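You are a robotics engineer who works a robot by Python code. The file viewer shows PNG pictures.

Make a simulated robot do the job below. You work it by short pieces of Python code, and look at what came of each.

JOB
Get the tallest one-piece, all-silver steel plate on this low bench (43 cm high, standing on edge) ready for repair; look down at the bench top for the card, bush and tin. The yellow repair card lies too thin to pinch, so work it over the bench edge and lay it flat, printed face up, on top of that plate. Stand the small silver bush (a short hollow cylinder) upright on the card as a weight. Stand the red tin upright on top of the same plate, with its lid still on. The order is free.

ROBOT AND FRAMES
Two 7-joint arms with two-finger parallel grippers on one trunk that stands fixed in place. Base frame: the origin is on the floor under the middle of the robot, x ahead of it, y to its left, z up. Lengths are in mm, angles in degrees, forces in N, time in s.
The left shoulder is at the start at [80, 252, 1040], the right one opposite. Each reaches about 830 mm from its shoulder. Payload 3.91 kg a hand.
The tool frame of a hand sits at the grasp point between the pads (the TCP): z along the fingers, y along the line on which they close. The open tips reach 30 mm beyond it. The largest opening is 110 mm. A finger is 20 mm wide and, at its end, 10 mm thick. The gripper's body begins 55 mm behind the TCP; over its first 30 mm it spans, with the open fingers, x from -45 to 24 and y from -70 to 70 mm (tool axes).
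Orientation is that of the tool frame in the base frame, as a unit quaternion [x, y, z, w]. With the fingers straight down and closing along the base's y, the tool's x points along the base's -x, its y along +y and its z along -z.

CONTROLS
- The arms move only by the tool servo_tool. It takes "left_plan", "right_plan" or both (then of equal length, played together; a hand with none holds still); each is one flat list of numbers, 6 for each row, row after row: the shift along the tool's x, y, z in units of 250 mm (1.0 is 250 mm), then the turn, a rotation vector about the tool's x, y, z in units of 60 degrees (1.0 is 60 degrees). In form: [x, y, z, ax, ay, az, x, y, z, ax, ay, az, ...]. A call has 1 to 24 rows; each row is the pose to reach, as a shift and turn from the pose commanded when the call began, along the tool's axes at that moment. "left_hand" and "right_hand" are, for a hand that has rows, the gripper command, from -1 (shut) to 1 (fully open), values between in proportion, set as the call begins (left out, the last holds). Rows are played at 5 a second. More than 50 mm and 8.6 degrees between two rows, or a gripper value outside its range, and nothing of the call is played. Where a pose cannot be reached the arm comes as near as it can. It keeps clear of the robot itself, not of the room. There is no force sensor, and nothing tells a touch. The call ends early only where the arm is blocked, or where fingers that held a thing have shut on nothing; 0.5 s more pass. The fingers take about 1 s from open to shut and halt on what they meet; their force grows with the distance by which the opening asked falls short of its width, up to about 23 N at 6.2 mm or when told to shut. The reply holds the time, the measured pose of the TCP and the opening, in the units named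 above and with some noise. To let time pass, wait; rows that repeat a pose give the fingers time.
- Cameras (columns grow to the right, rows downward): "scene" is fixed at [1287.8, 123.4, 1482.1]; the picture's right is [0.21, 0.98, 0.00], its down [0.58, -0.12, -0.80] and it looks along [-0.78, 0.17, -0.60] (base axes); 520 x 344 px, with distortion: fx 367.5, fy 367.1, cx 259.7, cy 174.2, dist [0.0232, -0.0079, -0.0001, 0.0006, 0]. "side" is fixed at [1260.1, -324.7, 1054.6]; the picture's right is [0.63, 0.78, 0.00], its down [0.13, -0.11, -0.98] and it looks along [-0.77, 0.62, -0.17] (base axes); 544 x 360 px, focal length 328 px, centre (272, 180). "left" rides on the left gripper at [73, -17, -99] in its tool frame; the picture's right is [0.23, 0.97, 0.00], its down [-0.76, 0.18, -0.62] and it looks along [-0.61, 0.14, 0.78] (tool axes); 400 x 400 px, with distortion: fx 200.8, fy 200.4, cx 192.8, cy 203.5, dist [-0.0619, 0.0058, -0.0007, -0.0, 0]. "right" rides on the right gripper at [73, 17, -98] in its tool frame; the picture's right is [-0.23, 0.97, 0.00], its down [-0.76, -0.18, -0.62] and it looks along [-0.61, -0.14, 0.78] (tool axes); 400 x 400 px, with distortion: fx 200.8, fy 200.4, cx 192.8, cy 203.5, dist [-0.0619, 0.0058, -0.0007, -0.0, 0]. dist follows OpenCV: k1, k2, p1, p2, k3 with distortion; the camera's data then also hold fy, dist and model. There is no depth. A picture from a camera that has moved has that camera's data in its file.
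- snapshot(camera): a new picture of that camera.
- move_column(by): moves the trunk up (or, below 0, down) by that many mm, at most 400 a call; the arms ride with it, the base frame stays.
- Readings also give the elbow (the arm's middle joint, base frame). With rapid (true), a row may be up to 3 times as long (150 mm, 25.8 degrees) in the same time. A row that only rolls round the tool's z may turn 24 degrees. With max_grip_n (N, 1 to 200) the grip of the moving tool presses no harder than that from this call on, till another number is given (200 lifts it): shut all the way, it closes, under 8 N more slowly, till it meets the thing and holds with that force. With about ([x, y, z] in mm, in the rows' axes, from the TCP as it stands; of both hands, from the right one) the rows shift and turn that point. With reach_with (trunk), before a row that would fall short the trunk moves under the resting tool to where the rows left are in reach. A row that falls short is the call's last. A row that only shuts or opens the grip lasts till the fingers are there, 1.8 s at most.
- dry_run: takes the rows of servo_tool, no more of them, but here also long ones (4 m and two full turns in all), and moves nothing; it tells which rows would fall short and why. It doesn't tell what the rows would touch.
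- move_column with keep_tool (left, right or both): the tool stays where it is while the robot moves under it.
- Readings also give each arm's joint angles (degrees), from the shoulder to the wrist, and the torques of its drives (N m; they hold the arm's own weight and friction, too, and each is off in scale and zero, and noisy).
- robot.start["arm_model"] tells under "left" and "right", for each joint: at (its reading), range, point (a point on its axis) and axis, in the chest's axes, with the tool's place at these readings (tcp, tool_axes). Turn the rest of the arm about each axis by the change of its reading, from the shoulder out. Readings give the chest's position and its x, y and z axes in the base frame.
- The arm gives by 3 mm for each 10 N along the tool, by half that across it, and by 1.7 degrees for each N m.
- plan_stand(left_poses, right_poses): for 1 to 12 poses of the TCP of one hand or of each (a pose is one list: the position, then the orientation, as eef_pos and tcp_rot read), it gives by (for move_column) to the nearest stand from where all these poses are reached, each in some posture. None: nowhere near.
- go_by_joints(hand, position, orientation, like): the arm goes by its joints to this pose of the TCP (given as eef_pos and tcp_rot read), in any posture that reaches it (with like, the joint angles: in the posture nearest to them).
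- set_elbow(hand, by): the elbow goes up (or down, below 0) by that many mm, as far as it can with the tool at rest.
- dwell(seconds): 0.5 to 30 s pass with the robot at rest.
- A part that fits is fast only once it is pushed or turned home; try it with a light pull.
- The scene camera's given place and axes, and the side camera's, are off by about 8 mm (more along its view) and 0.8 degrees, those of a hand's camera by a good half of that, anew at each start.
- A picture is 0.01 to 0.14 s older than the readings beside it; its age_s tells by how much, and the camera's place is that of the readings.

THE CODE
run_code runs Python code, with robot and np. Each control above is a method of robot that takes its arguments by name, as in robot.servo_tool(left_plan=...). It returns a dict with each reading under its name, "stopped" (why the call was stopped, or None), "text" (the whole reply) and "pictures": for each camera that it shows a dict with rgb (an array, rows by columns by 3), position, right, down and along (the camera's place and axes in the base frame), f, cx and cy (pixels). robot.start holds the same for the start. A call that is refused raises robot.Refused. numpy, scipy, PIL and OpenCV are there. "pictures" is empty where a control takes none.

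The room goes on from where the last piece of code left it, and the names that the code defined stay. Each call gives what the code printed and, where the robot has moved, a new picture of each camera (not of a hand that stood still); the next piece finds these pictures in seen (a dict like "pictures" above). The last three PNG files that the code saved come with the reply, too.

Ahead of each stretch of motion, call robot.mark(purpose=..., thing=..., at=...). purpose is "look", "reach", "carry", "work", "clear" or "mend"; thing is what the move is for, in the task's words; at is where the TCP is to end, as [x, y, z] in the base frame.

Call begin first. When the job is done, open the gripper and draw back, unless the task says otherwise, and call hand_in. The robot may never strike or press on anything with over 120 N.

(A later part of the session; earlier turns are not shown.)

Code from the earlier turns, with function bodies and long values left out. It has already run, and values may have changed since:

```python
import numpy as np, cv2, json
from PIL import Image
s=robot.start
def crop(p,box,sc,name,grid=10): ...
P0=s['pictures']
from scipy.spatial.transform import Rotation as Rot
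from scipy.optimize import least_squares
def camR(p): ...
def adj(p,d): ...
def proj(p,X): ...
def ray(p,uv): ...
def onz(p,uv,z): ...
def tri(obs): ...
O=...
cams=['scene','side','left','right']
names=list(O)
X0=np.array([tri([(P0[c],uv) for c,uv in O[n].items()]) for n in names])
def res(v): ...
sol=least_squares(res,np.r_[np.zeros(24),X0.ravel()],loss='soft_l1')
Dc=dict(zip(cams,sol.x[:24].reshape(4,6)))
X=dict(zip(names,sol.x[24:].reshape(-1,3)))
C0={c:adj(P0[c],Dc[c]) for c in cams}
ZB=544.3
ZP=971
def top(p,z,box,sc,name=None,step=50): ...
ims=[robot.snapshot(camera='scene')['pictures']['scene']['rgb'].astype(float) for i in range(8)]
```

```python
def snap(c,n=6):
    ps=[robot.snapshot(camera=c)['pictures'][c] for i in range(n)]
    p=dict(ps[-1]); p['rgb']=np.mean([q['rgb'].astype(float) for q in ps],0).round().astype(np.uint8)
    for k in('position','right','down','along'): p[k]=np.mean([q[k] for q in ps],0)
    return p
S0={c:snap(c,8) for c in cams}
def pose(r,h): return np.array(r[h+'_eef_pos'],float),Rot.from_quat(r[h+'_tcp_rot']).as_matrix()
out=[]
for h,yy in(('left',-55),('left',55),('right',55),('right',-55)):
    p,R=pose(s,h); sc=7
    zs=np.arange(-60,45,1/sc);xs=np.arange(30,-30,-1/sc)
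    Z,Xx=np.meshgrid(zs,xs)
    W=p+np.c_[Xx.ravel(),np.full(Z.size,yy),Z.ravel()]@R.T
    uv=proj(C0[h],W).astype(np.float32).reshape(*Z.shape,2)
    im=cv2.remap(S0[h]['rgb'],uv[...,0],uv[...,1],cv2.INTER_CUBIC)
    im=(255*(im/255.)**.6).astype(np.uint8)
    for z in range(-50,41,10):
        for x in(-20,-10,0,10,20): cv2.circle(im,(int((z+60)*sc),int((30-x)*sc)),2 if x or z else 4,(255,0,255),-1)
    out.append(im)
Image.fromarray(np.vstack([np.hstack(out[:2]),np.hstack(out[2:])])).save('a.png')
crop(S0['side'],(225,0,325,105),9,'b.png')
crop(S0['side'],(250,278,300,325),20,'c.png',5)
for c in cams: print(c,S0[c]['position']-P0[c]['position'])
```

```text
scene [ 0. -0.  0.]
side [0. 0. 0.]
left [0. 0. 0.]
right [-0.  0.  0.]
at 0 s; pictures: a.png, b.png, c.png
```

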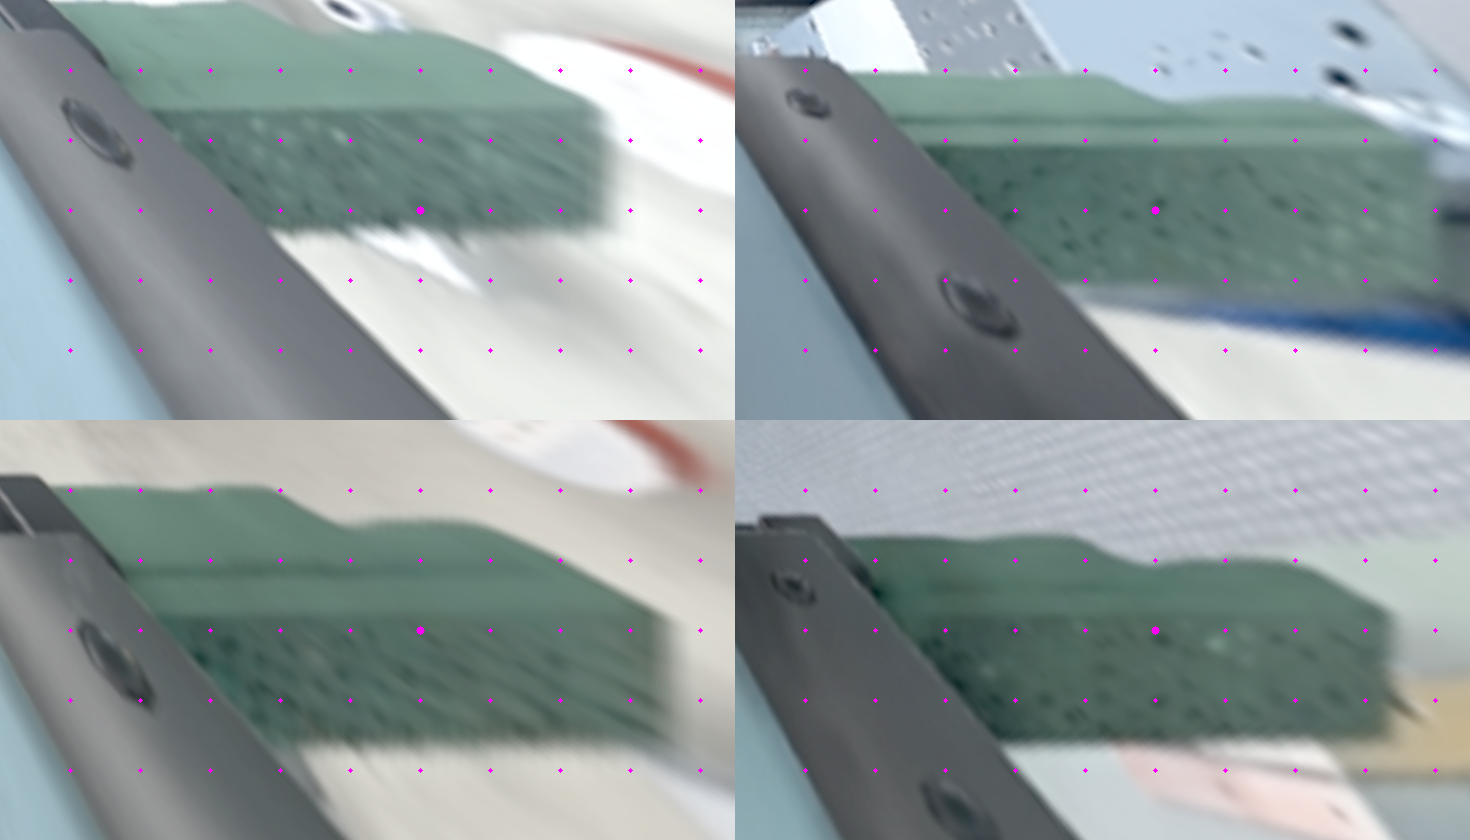

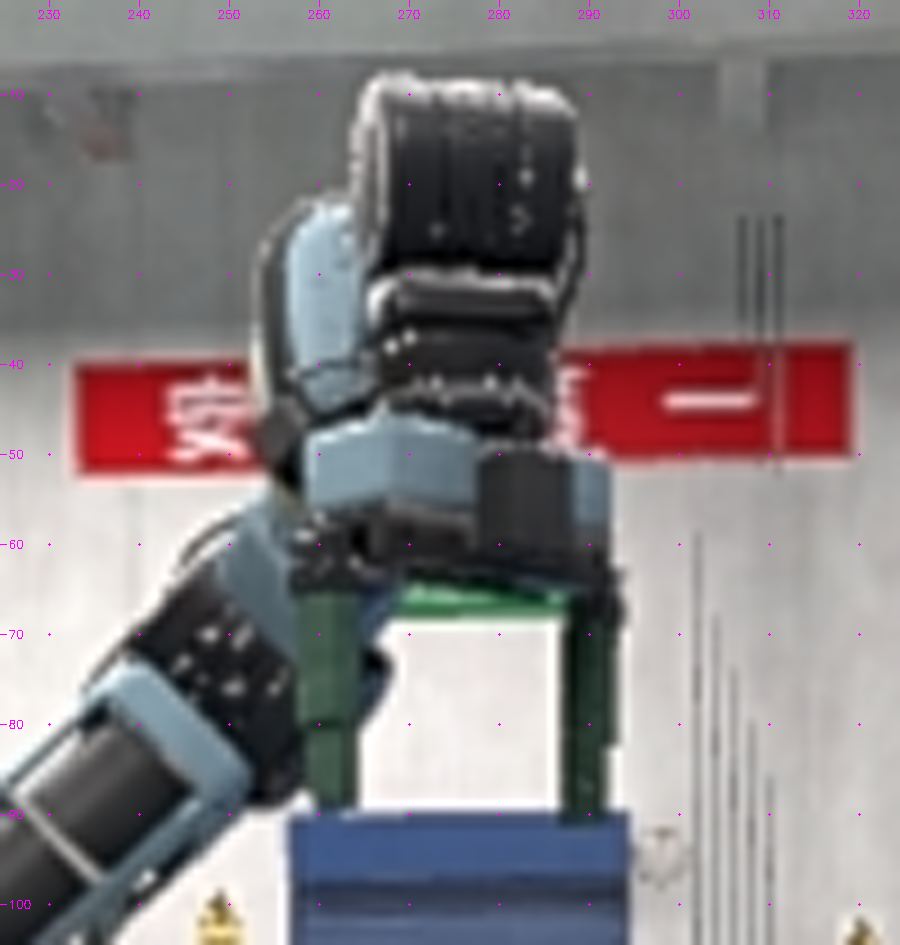

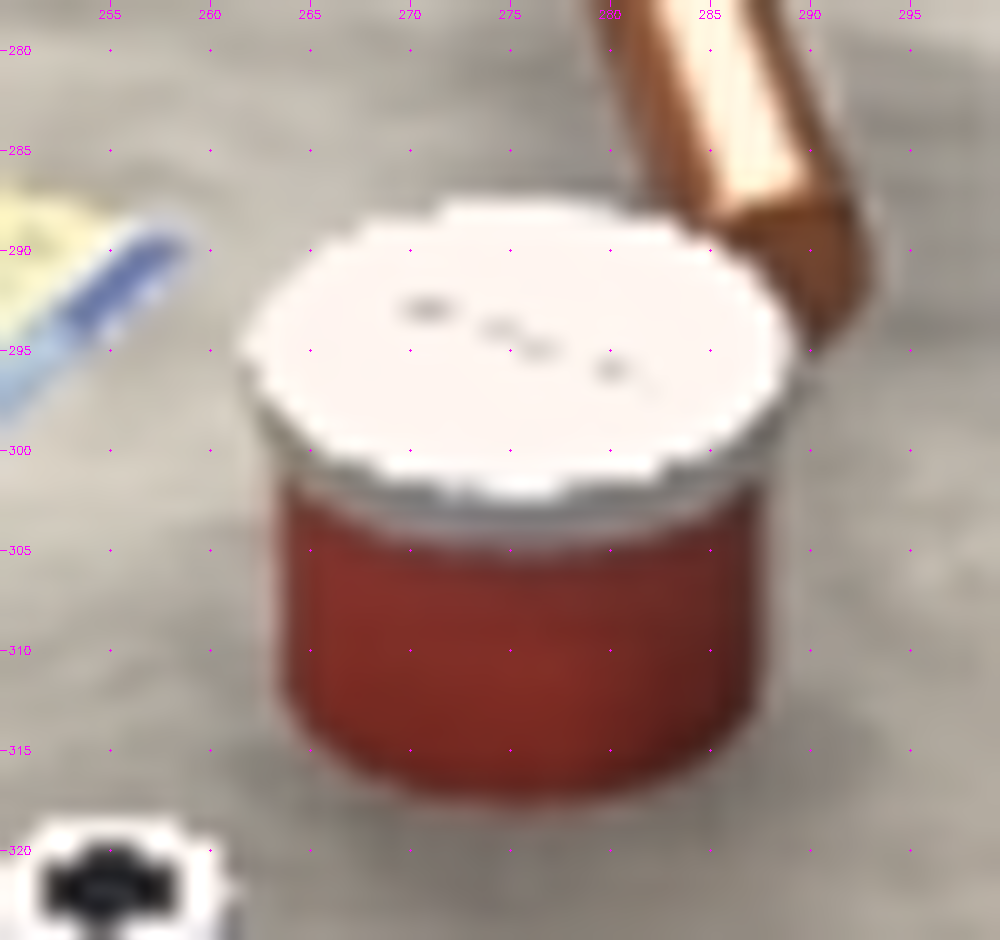

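```python
r=robot.snapshot(camera='left'); print({k:v for k,v in r.items() if k!='pictures'})
crop(S0['scene'],(35,0,145,75),10,'a.png',5)
crop(S0['scene'],(250,0,345,70),11,'b.png',5)
def gam(p,g=.65): return (255*(p['rgb']/255.)**g).astype(np.uint8)
ims=[]
for c,b in(('left',(75,125,135,185)),('left',(240,160,300,220)),('right',(90,170,150,230)),('right',(250,138,310,198))):
    crop(gam(S0[c]),b,9,'t.png');ims.append(np.array(Image.open('t.png')))
import os;os.remove('t.png')
Image.fromarray(np.vstack([np.hstack(ims[:2]),np.hstack(ims[2:])])).save('c.png')
```

```text
{'stopped': None, 'text': 'taken', 'taken': ''}
at 0 s; pictures: a.png, b.png, c.png
```

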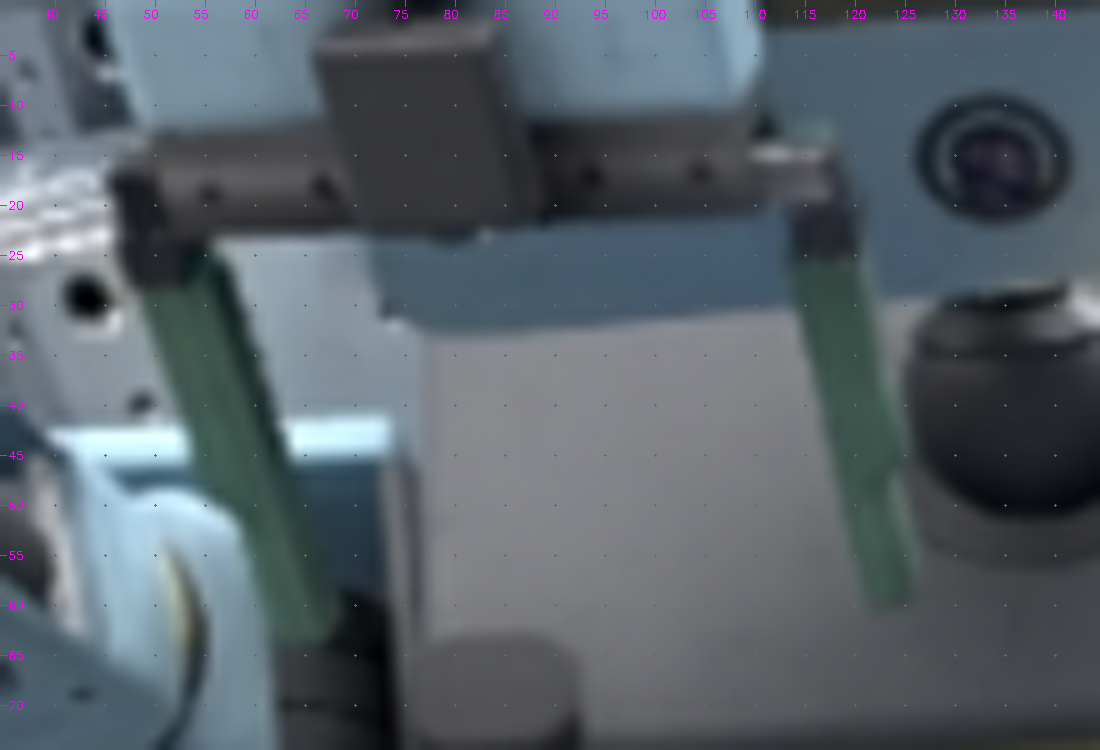

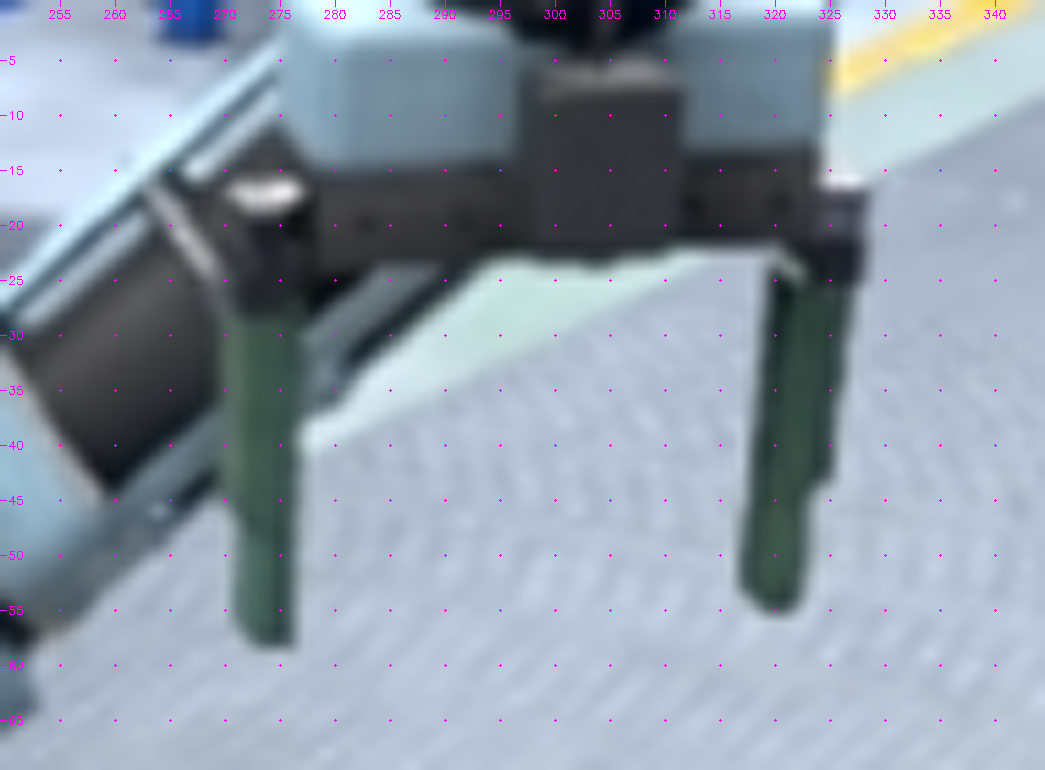

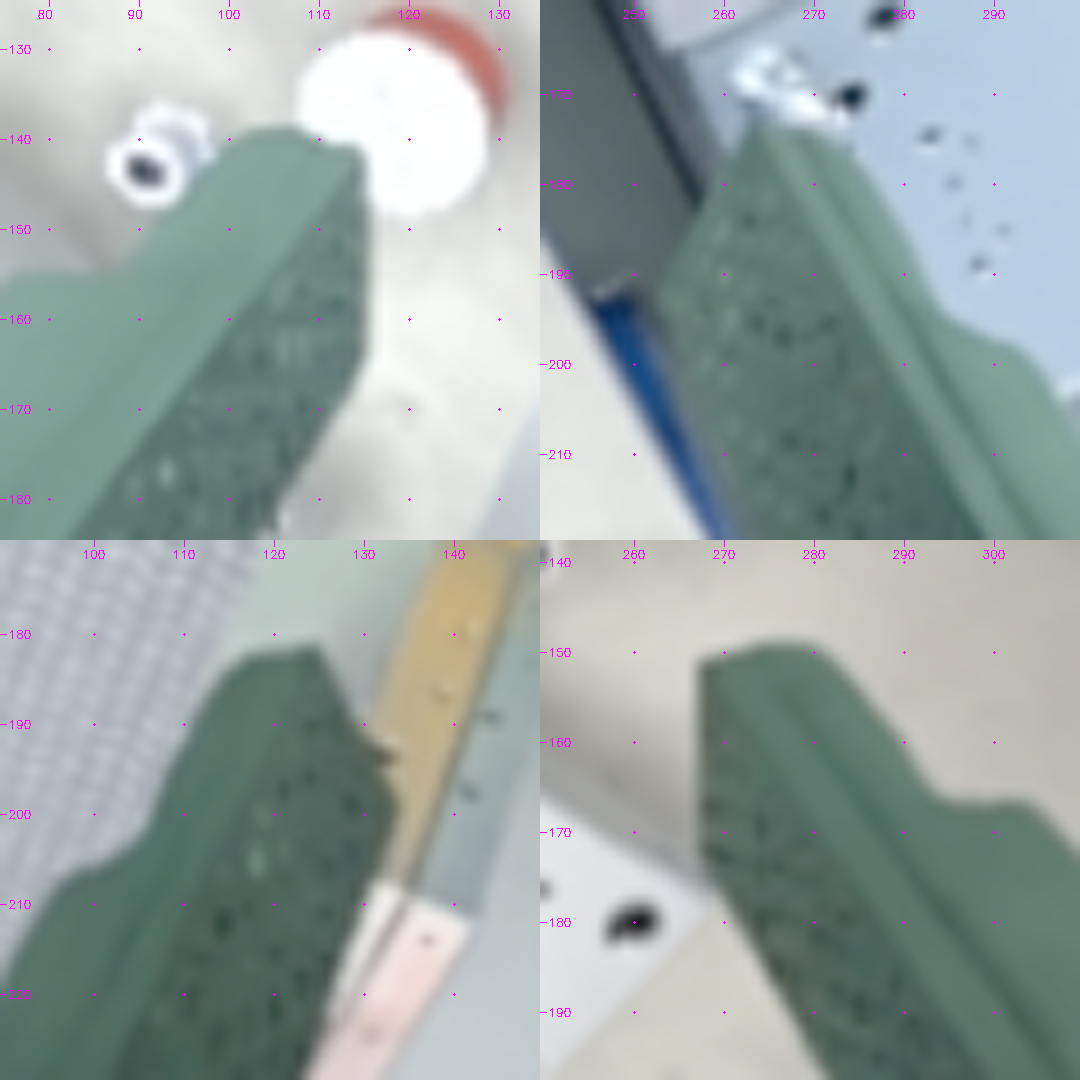

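```python
FT={'left':[((1,-1),(114.8,140.8)),((-1,-1),(115.5,165.5)),((1,1),(263.8,172.8)),((-1,1),(252.3,192.5))],
    'right':[((1,-1),(124.6,180.8)),((-1,-1),(134.3,199)),((1,1),(267,151)),((-1,1),(267,173.5))]}
FE={'left':[((1,-1),(82,184.5)),((1,1),(289.5,219.5))],'right':[((1,-1),(102,229)),((1,1),(299,197.5)),((-1,1),(281.7,197.5)),((-1,-1),(123.3,229.4))]}
SC={'left':[(58,224.7),(127.5,235.8),(276,258),(325.5,264)],'right':[(73,276),(119,270),(256,251),(319,241)]}
EXT=[('scene','left',(-9.5,-55,30),(276.3,58.6)),('scene','left',(-9.5,59,30),(320.3,55.6)),('scene','right',(-9.5,-59.5,30),(65,64)),('scene','right',(-9.5,59.5,30),(123.4,60.6)),('side','left',(-9.5,55,30),(289.8,91.0)),('side','left',(0,-60,30),(261.5,90.2))]
def hand_res(C,e):
    r=[];w,xs,zs,y1,y2=e
    for h in('left','right'):
        p,R=pose(s,h)
        for (a,b),uv in FT[h]: r+=list((proj(C[h],p+R@[a*w,b*55,30])-uv)/.7)
        for (a,b),uv in FE[h]:
            u0=proj(C[h],p+R@[a*w,b*55,-15]);u1=proj(C[h],p+R@[a*w,b*55,0]);d=(u1-u0)/np.linalg.norm(u1-u0)
            r.append(((np.array(uv)-u0)@[-d[1],d[0]])/.7)
        for y,uv in zip((-y2,-y1,y1,y2),SC[h]): r+=list((proj(C[h],p+R@[xs,y,zs])-uv)/1.)
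    for c,h,t,uv in EXT:
        p,R=pose(s,h); r+=list((proj(C[c],p+R@t)-uv)/.6)
    r.append((w-9.5)/.7)
    return r
def res(v):
    D=v[:24].reshape(4,6);e=v[24:29];X=v[29:].reshape(-1,3);r=[]
    C={c:adj(P0[c],D[i]) for i,c in enumerate(cams)}
    r+=hand_res(C,e)
    for n,x in zip(names,X):
        for c,uv in O[n].items(): r+=list((proj(C[c],x)-uv)/(1.0 if n[0] in'TF' else 0.4))
    for i,c in enumerate(cams):
        sg=np.array([5,5,9,.5,.5,.5])*(1 if i<2 else .6); r+=list(D[i]/sg)
    r+=list((X[:4,2]-X[4,2]-.5)/.7); r+=list((X[8:11,2]-X[7,2])/1.)
    return np.array(r)
sol=least_squares(res,np.r_[np.zeros(24),9.5,24,-62,20,42,X0.ravel()])
Dc=dict(zip(cams,sol.x[:24].reshape(4,6)));E=sol.x[24:29];X=dict(zip(names,sol.x[29:].reshape(-1,3)))
C0={c:adj(P0[c],Dc[c]) for c in cams}
for c in cams: print(c,np.round(Dc[c],2).tolist())
print(E,np.array(hand_res(C0,E)))
sd=np.sqrt(np.diag(np.linalg.inv(sol.jac.T@sol.jac)))[29:].reshape(-1,3)
for n,x0 in zip(names,sd): print(n,X[n],x0,[ (proj(C0[c],X[n])-uv).round(1).tolist() for c,uv in O[n].items()])
```

```text
scene [3.49, 0.23, 3.97, -0.23, 0.16, 0.17]
side [-2.18, 1.72, -1.55, -0.19, -0.35, -0.58]
left [1.52, 6.23, -3.34, -0.1, -0.46, -0.01]
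right [-2.23, -3.23, -10.56, 0.42, -0.07, -0.37]
[  9.5  23.2 -62.8  24.6  44.7] [ 1.4  0.5  0.1 -0.3 -0.7  0.1  1.3  0.1  0.3  0.3 -0.2 -0.1 -0.3  0.1 -0.  -0.2 -0.2  0.3  0.1  0.3  0.1  0.6  0.1 -0.5  0.4 -0.5  0.2 -0.6  0.5
 -0.5 -0.4  0.2  0.2  0.3 -0.2 -0.2 -0.5 -0.3  0.8  0.2 -0.5 -0.1  0.3  0.  -0.8 -0.3 -0.   0.2  0.6 -1.3  0. ]
A [489.   87.1 550.6] [1.9 1.2 2.5] [[-0.1, 0.4], [0.1, 0.0], [-0.1, -0.4], [0.3, -0.0]]
B [437.9 205.5 550.5] [1.9 1.2 2.5] [[0.2, 0.1], [-0.2, 0.1], [-0.1, 0.2], [0.1, -0.2]]
C [508.5 234.8 550.9] [1.9 1.3 2.5] [[-0.0, 0.2], [-0.0, 0.4], [0.3, 0.0], [-0.1, -0.2]]
D [557.8 116.3 549.9] [1.9 1.2 2.5] [[-0.1, -0.2], [0.4, -0.4], [-0.1, -0.1], [-0.4, 0.2]]
K [314.9 283.8 549.8] [2.  1.3 2.5] [[-0.3, -0.2], [0.3, -0.2], [-0.3, -0.3], [0.4, 0.3]]
tin [626.4 200.  595.3] [1.8 1.2 2.4] [[-0.0, -0.1], [-0.3, 0.0], [0.4, 0.2], [-0.1, 0.1]]
bush [674.8  95.  583.6] [1.9 1.2 2.5] [[0.1, -0.0], [-0.3, -0.0], [0.3, 0.3], [-0.2, 0.0]]
T1 [626.3 299.1 976.9] [1.8 1.4 1.4] [[-0.4, -0.8], [0.2, -0.1], [-0.4, 0.4], [0.5, 0.4]]
T2 [551.6 392.8 977.3] [2.1 1.6 1.5] [[0.1, 0.2], [-0.2, 0.9], [0.1, -0.1]]
T3 [861.1 478.8 977. ] [2.6 3.1 1.6] [[0.1, 0.2], [-0.2, 0.1]]
T4 [780.2 581.3 977.1] [3.1 3.6 1.6] [[0.6, 0.8], [-1.3, 0.0]]
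h1 [652.9 317.2 945.6] [2.2 1.6 1.7] [[0.1, 0.1], [-0.1, -0.1]]
h2 [834.8 464.6 944. ] [2.  2.3 1.8] [[-0.0, -0.0], [0.1, 0.0]]
h3 [650.4 317.7 579.1] [2.5 1.9 2.9] [[-0.0, -0.0], [0.0, 0.0]]
h4 [799.5 434.2 847.3] [2.1 2.2 2. ] [[-0.1, -0.1], [0.1, 0.1]]
h5 [799.8 433.1 677.8] [2.3 2.3 2.6] [[-0.1, -0.1], [0.1, 0.1]]
h6 [687.3 345.4 847.2] [2.1 1.8 2. ] [[0.1, 0.1], [-0.1, -0.1]]
F1 [665.  -23.2 615.4] [2.6 1.8 3.1] [[1.0, -0.7], [0.7, 0.7], [-0.3, 0.3], [-1.6, -0.2]]
F1h [702.4 -24.5 616.7] [2.6 1.8 3.1] [[0.0, -0.0], [0.0, -0.0], [-0.3, -0.1], [0.1, 0.1]]
at 0 s; pictures: none, as the robot has not moved
```

```python
ZB=550.;ZP=977.5
AM=s['arm_model']; cur=s
def fk(h,q,st=None,allp=False):
    st=st or cur; m=AM[h]; R=np.eye(3);t=np.zeros(3);pts=[]
    for i in range(7):
        a=np.array(m['axis'][i]);p=np.array(m['point'][i]);pts.append(R@p+t)
        Ri=Rot.from_rotvec(a/np.linalg.norm(a)*np.radians(q[i]-m['at'][i])).as_matrix()
        t=t+R@(p-Ri@p);R=R@Ri
    Cx=np.array(st['chest axes']).T;cp=np.array(st['chest position'])
    P=cp+Cx@(R@m['tcp']+t);Rt=Cx@R@np.array(m['tool_axes']).T
    if allp: return P,Rt,cp+np.array(pts)@Cx.T
    return P,Rt
print(fk('left',s['left_joint angles'],allp=True))
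def ori(yaw,pitch,roll=0):
    # fingers point along yaw, pitched down by pitch; roll 0: tool x (camera) up
    y,p=np.radians([yaw,pitch]);z=np.array([np.cos(y)*np.cos(p),np.sin(y)*np.cos(p),-np.sin(p)])
    x=np.array([np.cos(y)*np.sin(p),np.sin(y)*np.sin(p),np.cos(p)])
    return np.c_[x,np.cross(z,x),z]@Rot.from_euler('z',roll,degrees=True).as_matrix()
def ik(h,P,R,q0,st=None,wq=.02):
    rg=np.array(AM[h]['range']);q0=np.clip(q0,rg[:,0]+.1,rg[:,1]-.1)
    def f(q):
        p,r=fk(h,q,st);return np.r_[p-P,np.degrees(Rot.from_matrix(r.T@R).as_rotvec())*3,wq*(q-q0)]
    o=least_squares(f,q0,bounds=(rg[:,0],rg[:,1]),max_nfev=60);return o.x,np.linalg.norm(o.fun[:6])
def pq(P,R): return list(map(float,P))+Rot.from_matrix(R).as_quat().tolist()
T={'slide':((505,165,580),ori(203,90)),'slide2':((480,130,580),ori(135,90)),
'pinch-':((425,90,551),ori(45,0,-90)),'pinch+':((425,90,551),ori(45,0,90)),
'lay-':((562,325,979),ori(38,0,-90)),'lay+':((562,325,979),ori(38,0,90)),
'tin':((610,197,576),ori(10,26)),'tinlay':((730,460,1004),ori(20,26)),'tinlay45':((720,445,1004),ori(45,26)),'tin45':((613,187,576),ori(45,26)),
'bush':((665,95,580),ori(-10,45)),'bushR':((665,90,580),ori(35,45)),'bushlay':((635,390,1008),ori(10,45)),'bushlayR':((625,375,1008),ori(48,30))}
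print(ori(45,0,-90),ori(45,0,90))
for n,(P,R) in T.items():
    print(n,[robot.plan_stand(**{h+'_poses':[pq(P,R)]})['text'] for h in('left','right')])
```

```text
(array([ 387.3,  408.9, 1192.2]), array([[-1., -0.,  0.],
       [-0.,  1.,  0.],
       [-0.,  0., -1.]]), array([[  81.6,  181.6, 1040.1],
       [  81.6,  251.6, 1040.1],
       [  87.2,  331.4, 1099.9],
       [ 125.6,  507.1, 1251. ],
       [ 211.3,  491.6, 1305.6],
       [ 387.2,  408.8, 1382.2],
       [ 387.2,  408.9, 1327.1]]))
[[-0.7  0.   0.7]
 [ 0.7 -0.   0.7]
 [ 0.   1.   0. ]] [[ 0.7  0.   0.7]
 [-0.7 -0.   0.7]
 [ 0.  -1.   0. ]]
slide ['by: 0.0', 'by: None']
slide2 ['by: 0.0', 'by: -300.0']
pinch- ['by: -100.0', 'by: -100.0']
pinch+ ['by: -100.0', 'by: -100.0']
lay- ['by: 0.0', 'by: None']
lay+ ['by: 0.0', 'by: None']
tin ['by: -100.0', 'by: -300.0']
tinlay ['by: 0.0', 'by: None']
tinlay45 ['by: 0.0', 'by: None']
tin45 ['by: -100.0', 'by: -200.0']
bush ['by: -100.0', 'by: -300.0']
bushR ['by: -200.0', 'by: -200.0']
bushlay ['by: 0.0', 'by: None']
bushlayR ['by: 0.0', 'by: None']
at 0 s; pictures: scene, side
```

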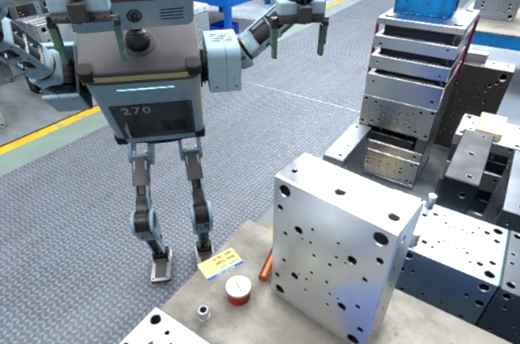

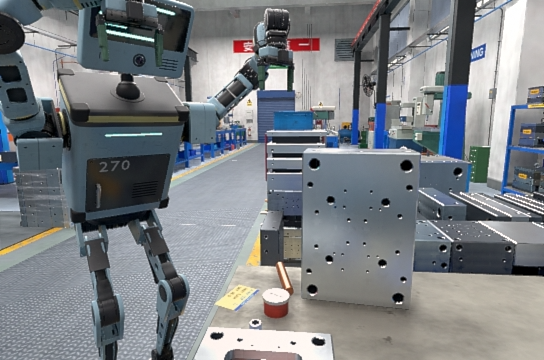

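```python
print(robot.plan_stand(left_poses=[pq(*T[n]) for n in('slide','pinch-','pinch+','lay-','lay+','tin','tinlay','bush','bushlay')])['text'])
def stand(by): 
    d=dict(s);d['chest position']=list(np.array(s['chest position'])+[0,0,by]);return d
rng=np.random.default_rng(0)
rg=np.array(AM['left']['range'])
def sols(P,R,st,n=25):
    out=[]
    for i in range(n):
        q,e=ik('left',np.array(P,float),R,rng.uniform(rg[:,0],rg[:,1]),st,wq=.002)
        if e<.5: out.append(np.r_[q,fk('left',q,st,True)[2][3]])
    out=np.array(out); return out[np.argsort(out[:,1])] if len(out) else out
st=stand(-130)
for n,(P,R) in {'slide0':((505,165,580),ori(23,90)),'slide1':((480,130,580),ori(-45,90)),**{k:T[k] for k in('pinch-','lay-','tin','tinlay','bush','bushlay')}}.items():
    print(n);print(sols(P,R,st,14))
```

```text
by: -100.0
slide0
[[ 144.6   17.  -147.   100.9  -71.4   39.    87.2  392.   333.4 1002.8]
 [  70.7   23.   -41.5  100.9 -136.7  112.3   69.6  289.2  363.5  673.5]
 [  74.7   26.6  -47.7  100.9 -131.2  108.4   73.7  298.8  381.   691.7]
 [  91.2   35.1  -71.3  100.9 -115.7   93.6   83.6  330.6  419.7  763.9]
 [ -54.8  147.    63.1  100.9  -93.7   64.3   91.4  375.5  410.5  905.2]
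 [ -54.8  147.    63.1  100.9  -93.7   64.3   91.4  375.5  410.5  905.2]]
slide1
[[ 142.6   15.9 -141.7  104.6  -78.6   42.    29.8  396.5  325.   994.3]
 [  68.8   19.3  -43.1  104.6 -139.2  115.     6.3  284.6  342.5  660.8]
 [  85.4   30.1  -66.   104.5   58.9  -99.7 -160.3  326.2  395.   733.4]]
pinch-
[[  18.6  -23.   -28.2   85.8 -119.3  -72.9    6.9   29.6  108.5  612.7]
 [  45.4    1.7  -67.    85.8  -78.  -111.3    1.2  161.6  233.9  586.2]]
lay-
[[  75.3  -23.     5.   126.9  129.3   67.8   84.7  308.5  124.   700.6]
 [  75.3  -23.     5.   126.9  129.3   67.8   84.7  308.5  124.   700.6]
 [  75.2   -6.5   -4.8  126.9  133.5   81.2   96.8  323.6  211.6  683.3]
 [  79.1   13.5  -17.1  126.9  142.3   95.9  112.9  334.   320.9  702.5]
 [  81.3   19.5  -21.4  126.9  -34.1  -99.9  -61.5  335.2  352.6  717.4]
 [  89.    32.9  -33.8  126.9  -23.8 -107.7  -47.   333.4  418.3  767.1]
 [ 163.4   46.7 -122.8  126.9   25.6 -106.7   17.1  281.1  476.8 1055.6]
 [ 107.9   47.1  -58.1  126.9   -6.8 -113.5  -24.7  322.1  477.9  859.4]
 [ 153.6   50.  -111.2  126.9   20.  -109.7    9.6  290.4  488.9 1018.6]
 [   1.5  147.    33.9  126.9   38.   -95.6   35.1  255.6  418.9 1141.2]
 [   1.5  147.    33.9  126.9   38.   -95.6   35.1  255.6  418.9 1141.2]]
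tin
[[  39.1   -9.    -6.6  102.7  153.3   47.4   18.9  143.2  196.1  586.5]
 [  43.4    7.7  -21.8  102.7  153.6   55.7   40.1  165.4  285.1  588.4]
 [  54.4   24.6  -42.6  102.7  -21.9  -64.6 -117.4  212.8  371.7  627.3]]
tinlay
[[ 124.4  -15.2   58.2   76.4  135.2   68.5  -35.6  409.2  189.1  931.1]
 [ 107.8    5.8   19.3   76.4  -15.3  -83.3  170.1  406.9  295.4  847.5]
 [ 115.2   43.6  -40.1   76.4   31.2  -77.3 -148.2  336.4  467.3  896.1]
 [ 120.5   47.3  -50.9   76.4   36.7  -74.1 -143.4  325.1  480.3  916.2]
 [ 163.9   48.6 -124.2   76.4   64.8  -49.8 -121.4  274.5  484.8 1051.8]
 [ 136.9   52.2  -79.2   76.4 -131.6   65.6   46.4  301.3  496.7  967.8]
 [ -16.7  131.1   56.9   76.4 -115.7   50.3   58.4  274.9  485.8 1049.6]
 [  -3.5  141.6   28.4   76.4   77.4  -35.8 -114.3  265.1  447.1 1109.6]
 [  -1.4  145.2   21.7   76.4  -98.6   31.6   67.1  264.5  432.2 1123.6]
 [  -0.6  147.    18.7   76.4  -96.7   29.6   67.6  264.6  424.8 1129.6]]
bush
[[ 134.9    7.  -147.    85.9   32.1  -33.5  -58.5  412.3  276.4  950.6]
 [  77.7   19.4  -55.9   85.9   15.7  -64.2 -135.3  318.1  338.8  690.8]
 [  78.1   19.7  -56.6   85.9 -164.    64.    45.3  319.2  340.2  692.5]
 [  78.1   19.7  -56.6   85.9 -164.    64.    45.3  319.2  340.2  692.5]
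 [  85.    23.1  -67.5   85.9 -160.    61.6   53.6  336.7  356.7  721.6]
 [  90.    24.6  -75.    85.9   22.5  -59.7 -120.9  348.   364.   742.7]
 [ 107.9   25.1 -101.5   85.9   29.5  -52.  -101.8  382.2  366.3  819.8]
 [  93.3   25.3  -80.    85.9 -156.    58.4   62.7  355.1  367.2  756.9]
 [ 105.6   25.5  -98.2   85.9 -151.3   53.1   75.7  378.3  368.   809.7]
 [  96.1   25.6  -84.1   85.9   25.2  -57.3 -114.4  360.7  368.8  768.7]]
bushlay
[[ 118.3  -13.1   36.9   90.2  -41.1 -109.9  144.9  410.6  193.5  904.1]
 [ 115.6   -9.2   31.3   90.2  -34.7 -113.   149.2  413.   213.9  889.7]
 [ 113.9   -6.2   27.4   90.2  -29.9 -115.   152.6  413.7  229.4  880.7]
 [ 136.2   54.5  -66.5   90.2   66.1  -90.6 -140.3  289.3  506.7  968.9]
 [ 165.    55.3 -108.    90.2   82.   -73.6 -135.5  247.2  509.1 1043.9]
 [ 143.8   55.9  -77.6   90.2 -109.4   86.1   41.5  277.   510.9  989. ]
 [   5.7  133.9   38.5   90.3  -81.9   56.4   44.5  216.3  478.5 1115.1]
 [  10.2  138.7   29.2   90.2  104.8  -50.3 -137.   208.6  460.1 1138.2]]
at 0 s; pictures: scene, side
```

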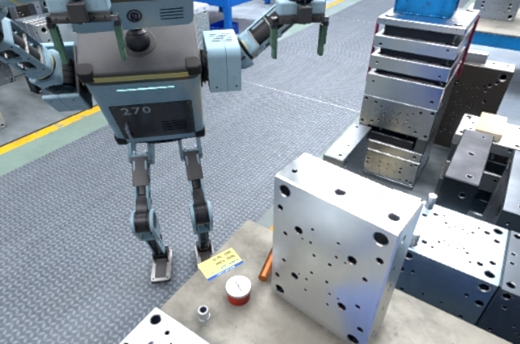

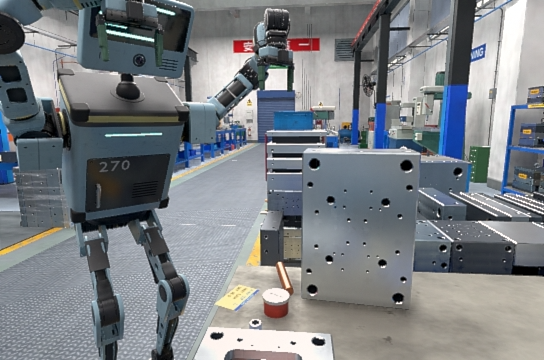

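```python
from scipy.spatial.transform import Slerp
def u2(a): return np.array([np.cos(np.radians(a)),np.sin(np.radians(a)),0])
cc=np.mean([X[k] for k in'ABCD'],0); print(cc)
press0=cc+14*u2(113);press0[2]=ZB+30;print(press0)
st=stand(-120)
Pa=press0+[0,0,90];Ra=ori(203,90)
q0=np.array(s['left_joint angles'])
for seed in([85,30,-66,104,59,-100,85],[110,45,-90,110,70,-90,100]):
    q1,e=ik('left',Pa,Ra,np.array(seed,float),st);print(q1,e)
    for t in np.linspace(0,1,9):
        P,R,pts=fk('left',q0+(q1-q0)*t,st,True);print(P,R[:,2].round(2).tolist(),pts[3],pts[5])
def rows_of(cmd,poses):
    P0_,R0=cmd;out=[]
    for P,R in poses:
        out+=list(R0.T@(np.array(P)-P0_)/250)+list(np.degrees(Rot.from_matrix(R0.T@R).as_rotvec())/60)
    return [float(v) for v in out]
print(robot.dry_run(left_plan=rows_of(pose(s,'left'),[(Pa+[0,0,120],Ra),(press0+[0,0,120],Ra),((480,167,700),ori(135,90)),((400,110,760),ori(20,45,-90)),((415,112,670),ori(20,0,-90))]))['text'])
```

```text
[498.3 160.9 550.5]
[492.8 173.8 580. ]
[  91.2   35.5  -59.2  108.6   67.8 -107.2   85.5] 0.0016119876460435247
[ 387.3  408.9 1072.2] [0.0, 0.0, -1.0] [ 125.6  507.1 1131. ] [ 387.2  408.8 1262.2]
[ 378.   483.8 1015.1] [0.0, -0.06, -1.0] [ 102.1  546.7 1075.5] [ 377.6  495.3 1204.8]
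[375.1 525.8 939.3] [-0.02, -0.13, -0.99] [  94.6  572.8 1011.1] [ 379.6  550.2 1127.6]
[384.4 531.1 856.8] [-0.07, -0.19, -0.98] [105.1 584.  944.4] [ 397.1  566.8 1043. ]
[405.8 501.  780.9] [-0.12, -0.22, -0.97] [132.9 579.6 882.2] [428.  543.  964.9]
[434.5 441.3 721.7] [-0.16, -0.22, -0.96] [174.8 559.8 831. ] [464.3 482.2 904.9]
[463.1 360.5 684.3] [-0.16, -0.17, -0.97] [226.  526.  795.6] [494.4 392.3 869. ]
[484.4 268.4 668.5] [-0.12, -0.09, -0.99] [280.3 479.9 778.5] [506.6 285.  856.5]
[492.8 173.8 670. ] [0.0, 0.0, -1.0] [331.  424.2 780. ] [492.8 173.8 860. ]
[111.6  40.7 -85.4 108.6  80.4 -89.8  90.5] 0.0029303735877818176
[ 387.3  408.9 1072.2] [0.0, 0.0, -1.0] [ 125.6  507.1 1131. ] [ 387.2  408.8 1262.2]
[ 378.2  483.7 1015.9] [0.03, -0.09, -1.0] [  95.6  545.6 1078.3] [ 373.3  500.1 1205.1]
[378.4 522.8 939. ] [0.02, -0.18, -0.98] [  85.9  571.7 1015.9] [ 374.   556.9 1125.9]
[393.6 520.9 856.4] [-0.0, -0.26, -0.97] [ 98.6 583.7 952.7] [ 394.5  570.6 1039.8]
[421.2 480.6 783.2] [-0.05, -0.31, -0.95] [132.1 581.1 897.5] [430.8 539.9 963.5]
[452.5 411.5 729.2] [-0.1, -0.31, -0.95] [181.4 564.4 857.9] [471.1 470.7 908.8]
[477.6 327.5 696.2] [-0.12, -0.25, -0.96] [239.2 534.8 839. ] [500.8 375.6 878.6]
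[490.7 243.7 679. ] [-0.1, -0.14, -0.99] [297.4 494.6 842.3] [508.8 270.9 866.2]
[492.8 173.8 670. ] [0.0, 0.0, -1.0] [347.8 446.2 866.2] [492.8 173.8 860. ]
left hand would fall short: row 4, 5 (row 4: joint 1, 2 at its end (1 is at the shoulder); short by 64.0 mm and 29.0 degrees; another posture of the arm reaches the last pose; with reach_with the robot looks for a place from which the rows are in reach)
at 0 s; pictures: scene, side
```

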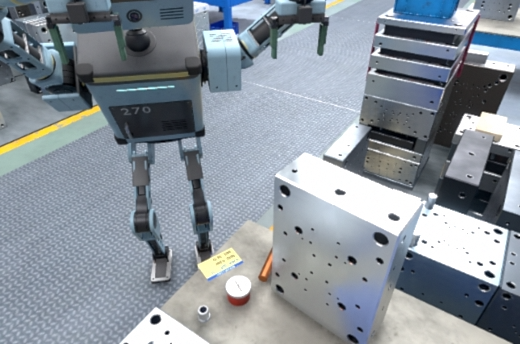

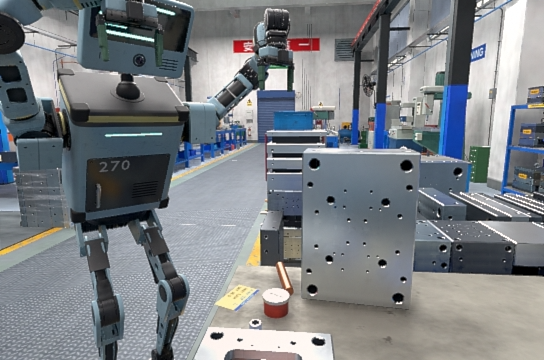

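```python
print('pin',tri([(C0['scene'],(432.5,195)),(C0['left'],(328,146))]))
print('black corner rays',[onz(C0['left'],(303,82),z) for z in(400,500,600,700)],[onz(C0['scene'],(441,178),z) for z in(400,500,600,700)])
PA=38.2; pu=u2(PA);pv=u2(PA+90);pc=np.mean([X[k] for k in('T1','T2','T3','T4')],0);print(pc,[( (X[k]-pc)@pu,(X[k]-pc)@pv) for k in('T1','T2','T3','T4')])
def dplate(W):
    W=np.atleast_2d(W);d=np.c_[abs((W-pc)@pu)-150,abs((W-pc)@pv)-64,W[:,2]-ZP]
    return np.linalg.norm(np.maximum(d,0),axis=1)+np.minimum(d.max(1),0)
def boxp(x,y,z,n=3): return np.array([[a,b,c] for a in np.linspace(*x,n) for b in np.linspace(*y,n) for c in np.linspace(*z,n)])
def handpts(op=110): return np.vstack([boxp((-10,10),(op/2,op/2+13),(-55,30)),boxp((-10,10),(-op/2-13,-op/2),(-55,30)),boxp((-45,30),(-72,72),(-115,-55),4),boxp((60,100),(-40,5),(-125,-85)),boxp((-40,40),(-40,40),(-230,-115))])
def clear(q,st=None,op=110):
    P,R,pts=fk('left',q,st,True)
    arm=np.linspace(pts[3],pts[5],8)
    return dplate(P+handpts(op)@R.T).min(),dplate(arm).min()-55
for Pa,ya in(((400,260,760),195),((420,200,720),200),((380,250,740),195),((400,180,720),200),((350,300,780),190)):
    q1,e=ik('left',np.array(Pa,float),ori(ya,90),np.array([111,45,-90,115,80,-95,90.]),st)
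    print(Pa,q1,round(e,2),np.min([clear(q0+(q1-q0)*t,st) for t in np.linspace(0,1,30)],0))
```

```text
pin [455.4 897.6 674.4]
black corner rays [array([307. , 847.9, 400. ]), array([307.9, 797.3, 500. ]), array([308.8, 746.7, 600. ]), array([309.7, 696. , 700. ])] [array([  62.1, 1278.6,  400. ]), array([ 175.4, 1172. ,  500. ]), array([ 288.7, 1065.4,  600. ]), array([402.1, 958.7, 700. ])]
[704.8 438.  977.1] [(np.float64(-147.61274498691853), np.float64(-60.65311672849626)), (np.float64(-148.37849971660336), np.float64(59.18962258009083)), (np.float64(148.09327476540145), np.float64(-64.55984627109298)), (np.float64(147.8979699381202), np.float64(66.02334041949851))]
(400, 260, 760) [119.7  62.5 -79.5 131.2  93.3 -96.5  83.7] 0.0 [76.7 79.8]
(420, 200, 720) [115.7  50.5 -82.9 126.5  86.6 -93.8  95.6] 0.0 [47.  49.6]
(380, 250, 740) [117.6  62.6 -81.2 135.6  90.6 -94.4  87.7] 0.0 [83.1 89.4]
(400, 180, 720) [115.6  47.9 -83.1 129.8  86.5 -94.2 101.5] 0.0 [51.9 56.3]
(350, 300, 780) [122.2  74.6 -77.  139.8  98.7 -97.8  75.8] 0.01 [120.3 126.6]
at 0 s; pictures: none, as the robot has not moved
```

```python
def show(r):
    global cur
    cur=r
    P,R=pose(r,'left')
    print('t',r['clock'],'stop',r['stopped'],'pos',P,'open',r['left_opening'],'q',r['left_joint angles'],'tq',r['left_joint torques'],'elb',r['left_elbow'],'chest',r['chest position'])
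robot.mark(purpose='reach',thing='yellow repair card',at=[493,174,580])
r=robot.move_column(by=-120);show(r);print(r['text'])
q0=np.array(r['left_joint angles'])
for Pa,ya in(((400,260,760),195),((410,220,720),200),((380,250,740),195),((390,200,720),200)):
    q1,e=ik('left',np.array(Pa,float),ori(ya,90),np.array([111,45,-90,115,80,-95,90.]))
    print(Pa,q1,round(e,2),np.min([clear(q0+(q1-q0)*t) for t in np.linspace(0,1,30)],0))
```

```text
t 2.0 stop None pos [ 385.6  408.3 1072.9] open 109.7 q [41.7, 126.1, 31.6, 97.2, 133.4, -111.5, 26.1] tq [6.95, 11.19, 4.16, -4.2, -0.09, 0.03, 0.02] elb [125.8, 511.0, 1129.4] chest [91.0, 0.3, 934.4]
clock: 2.0
left_eef_pos: [385.6, 408.3, 1072.9]
left_tcp_rot: [-0.001, 1.0, 0.0, 0.002]
left_opening: 109.7
left_joint angles: [41.7, 126.1, 31.6, 97.2, 133.4, -111.5, 26.1]
left_joint torques: [6.95, 11.19, 4.16, -4.2, -0.09, 0.03, 0.02]
left_elbow: [125.8, 511.0, 1129.4]
right_eef_pos: [448.5, -64.0, 1086.6]
right_tcp_rot: [0.0, 1.0, 0.001, -0.024]
right_opening: 110.1
right_joint angles: [169.6, 16.5, -81.0, 78.4, -50.8, 115.3, -105.6]
right_joint torques: [15.73, 2.71, 4.11, -2.78, -0.17, -0.06, -0.13]
right_elbow: [353.9, -320.9, 1132.2]
trunk travel left (down, up): [-181.0, 333.0]
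chest position: [91.0, 0.3, 934.4]
chest axes: [[0.7655, 0.0, -0.6435], [0.0, 1.0, 0.0], [0.6435, 0.0, 0.7655]]
the right hand was carried 21.0 mm aside
(400, 260, 760) [123.4  64.4 -76.3 136.2  93.5 -97.4  86.8] 0.0 [73.5 75.7]
(410, 220, 720) [119.2  56.1 -80.2 134.1  86.1 -94.7  97.3] 0.0 [51.2 56.2]
(380, 250, 740) [121.2  64.2 -78.2 140.5  90.4 -95.4  90.9] 0.0 [78.6 83.9]
(390, 200, 720) [119.   53.1 -80.5 137.5  86.  -95.3 103.7] 0.0 [56.3 61.8]
at 2 s; pictures: scene, right, left, side
```

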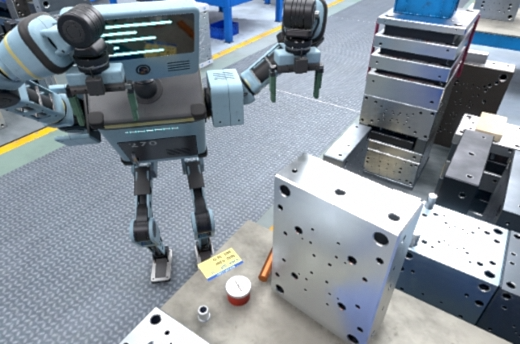

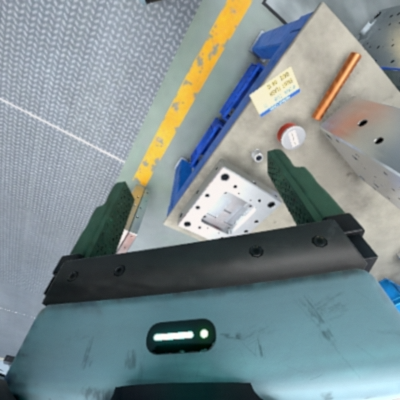

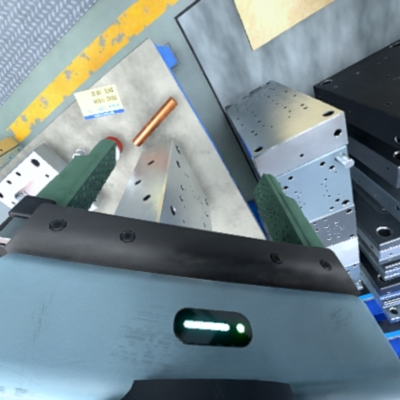

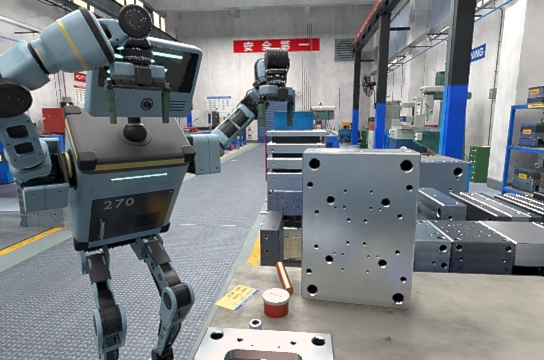

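```python
S1={c:snap(c,5) for c in cams}; st1=cur
Pa=np.array([400,255,755.]);Ra=ori(196,90)
q1,e=ik('left',Pa,Ra,np.array([111,45,-90,115,80,-95,90.]));print(q1,np.min([clear(q0+(q1-q0)*t) for t in np.linspace(0,1,30)],0))
r=robot.go_by_joints(hand='left',position=Pa.tolist(),orientation=Rot.from_matrix(Ra).as_quat().tolist(),like=q1.tolist());show(r);print(r['text'][-300:])
cmd=(Pa,Ra)
```

```text
[122.9  63.5 -76.9 136.3  92.6 -97.   88.7] [71.  74.3]
t 6.1 stop None pos [399.6 254.  754.2] open 109.7 q [119.6, 63.0, -73.1, 136.3, 92.3, -98.7, 88.7] tq [11.78, 1.52, 5.51, -0.39, 0.05, -0.06, -0.06] elb [283.4, 533.5, 896.4] chest [91.3, 0.2, 934.8]
0, 78.5, -50.8, 115.2, -105.6]
right_joint torques: [15.9, 1.79, 4.49, -2.65, 0.0, 0.01, -0.14]
right_elbow: [355.3, -319.4, 1132.9]
trunk travel left (down, up): [-181.0, 333.0]
chest position: [91.3, 0.2, 934.8]
chest axes: [[0.7654, 0.0001, -0.6435], [0.0, 1.0, 0.0001], [0.6435, -0.0001, 0.7654]]
at 6 s; pictures: scene, left, side
```

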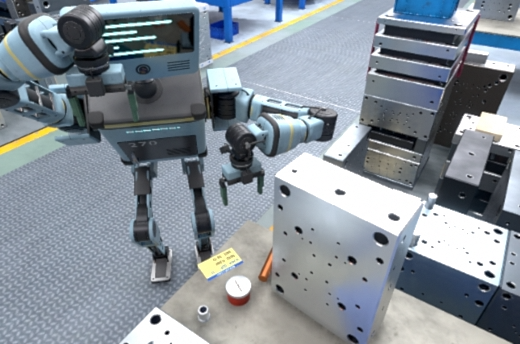

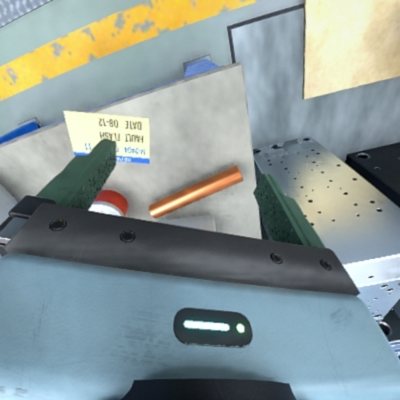

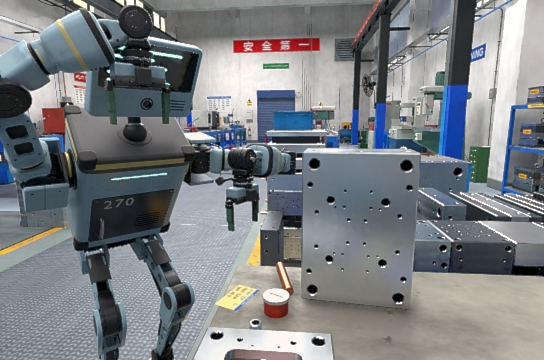

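```python
S2={c:snap(c,5) for c in cams}; st2=cur
for S,stt in((S0,s),(S1,st1),(S2,st2)):
    p,R=pose(stt,'left');print(R.T@(S['left']['position']-p),np.round(camR(S['left'])@R,4).tolist())
def overlay(p,pts,box,sc,name,grid=10,lines=()):
    crop(p,box,sc,name,grid);im=np.array(Image.open(name))
    f=lambda u:(int(round((u[0]-box[0]+.5)*sc)),int(round((u[1]-box[1]+.5)*sc)))
    for W in pts: cv2.circle(im,f(proj(p,W)),4,(255,0,0),1)
    for L in lines:
        U=np.atleast_2d(proj(p,L))
        for a,b in zip(U[:-1],U[1:]): cv2.line(im,f(a),f(b),(0,255,0),1)
    Image.fromarray(im).save(name);return im
L2=adj(S2['left'],Dc['left'])
overlay(L2,[X[k] for k in'ABCDK'],(50,55,255,180),7,'a.png')
print({k:proj(L2,X[k]) for k in'ABCDK'})
p,R=pose(cur,'left')
tips=[p+R@[a,b,30] for a in(-9.5,9.5) for b in(-55,55)]
a=overlay(adj(S2['scene'],Dc['scene']),tips,(210,155,275,215),11,'b.png',5)
b=overlay(adj(S2['side'],Dc['side']),tips,(212,180,277,240),11,'b.png',5)
Image.fromarray(np.hstack([a,b])).save('b.png')
R2=adj(S2['right'],Dc['right'])
overlay(R2,[X[k] for k in['A','B','C','D','K','tin','bush','F1','F1h']],(205,0,345,185),6,'c.png')
```

```text
[ 73.6 -18.2 -97.1] [[0.2264, 0.9741, 0.0002], [-0.7614, 0.177, -0.6237], [-0.6076, 0.1411, 0.7816]]
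[ 73.9 -16.8 -97.8] [[0.2271, 0.9739, 0.0001], [-0.7602, 0.1775, -0.6251], [-0.6088, 0.1419, 0.7806]]
[ 72.2 -17.  -98.4] [[0.227, 0.9739, 0.0018], [-0.7613, 0.1786, -0.6233], [-0.6074, 0.1402, 0.7819]]
{'A': array([ 61.3, 109.4]), 'B': array([149. , 116.6]), 'C': array([149.4, 163.1]), 'D': array([ 73.4, 155.8]), 'K': array([242.4,  61.5])}
at 6 s; pictures: a.png, b.png, c.png
```

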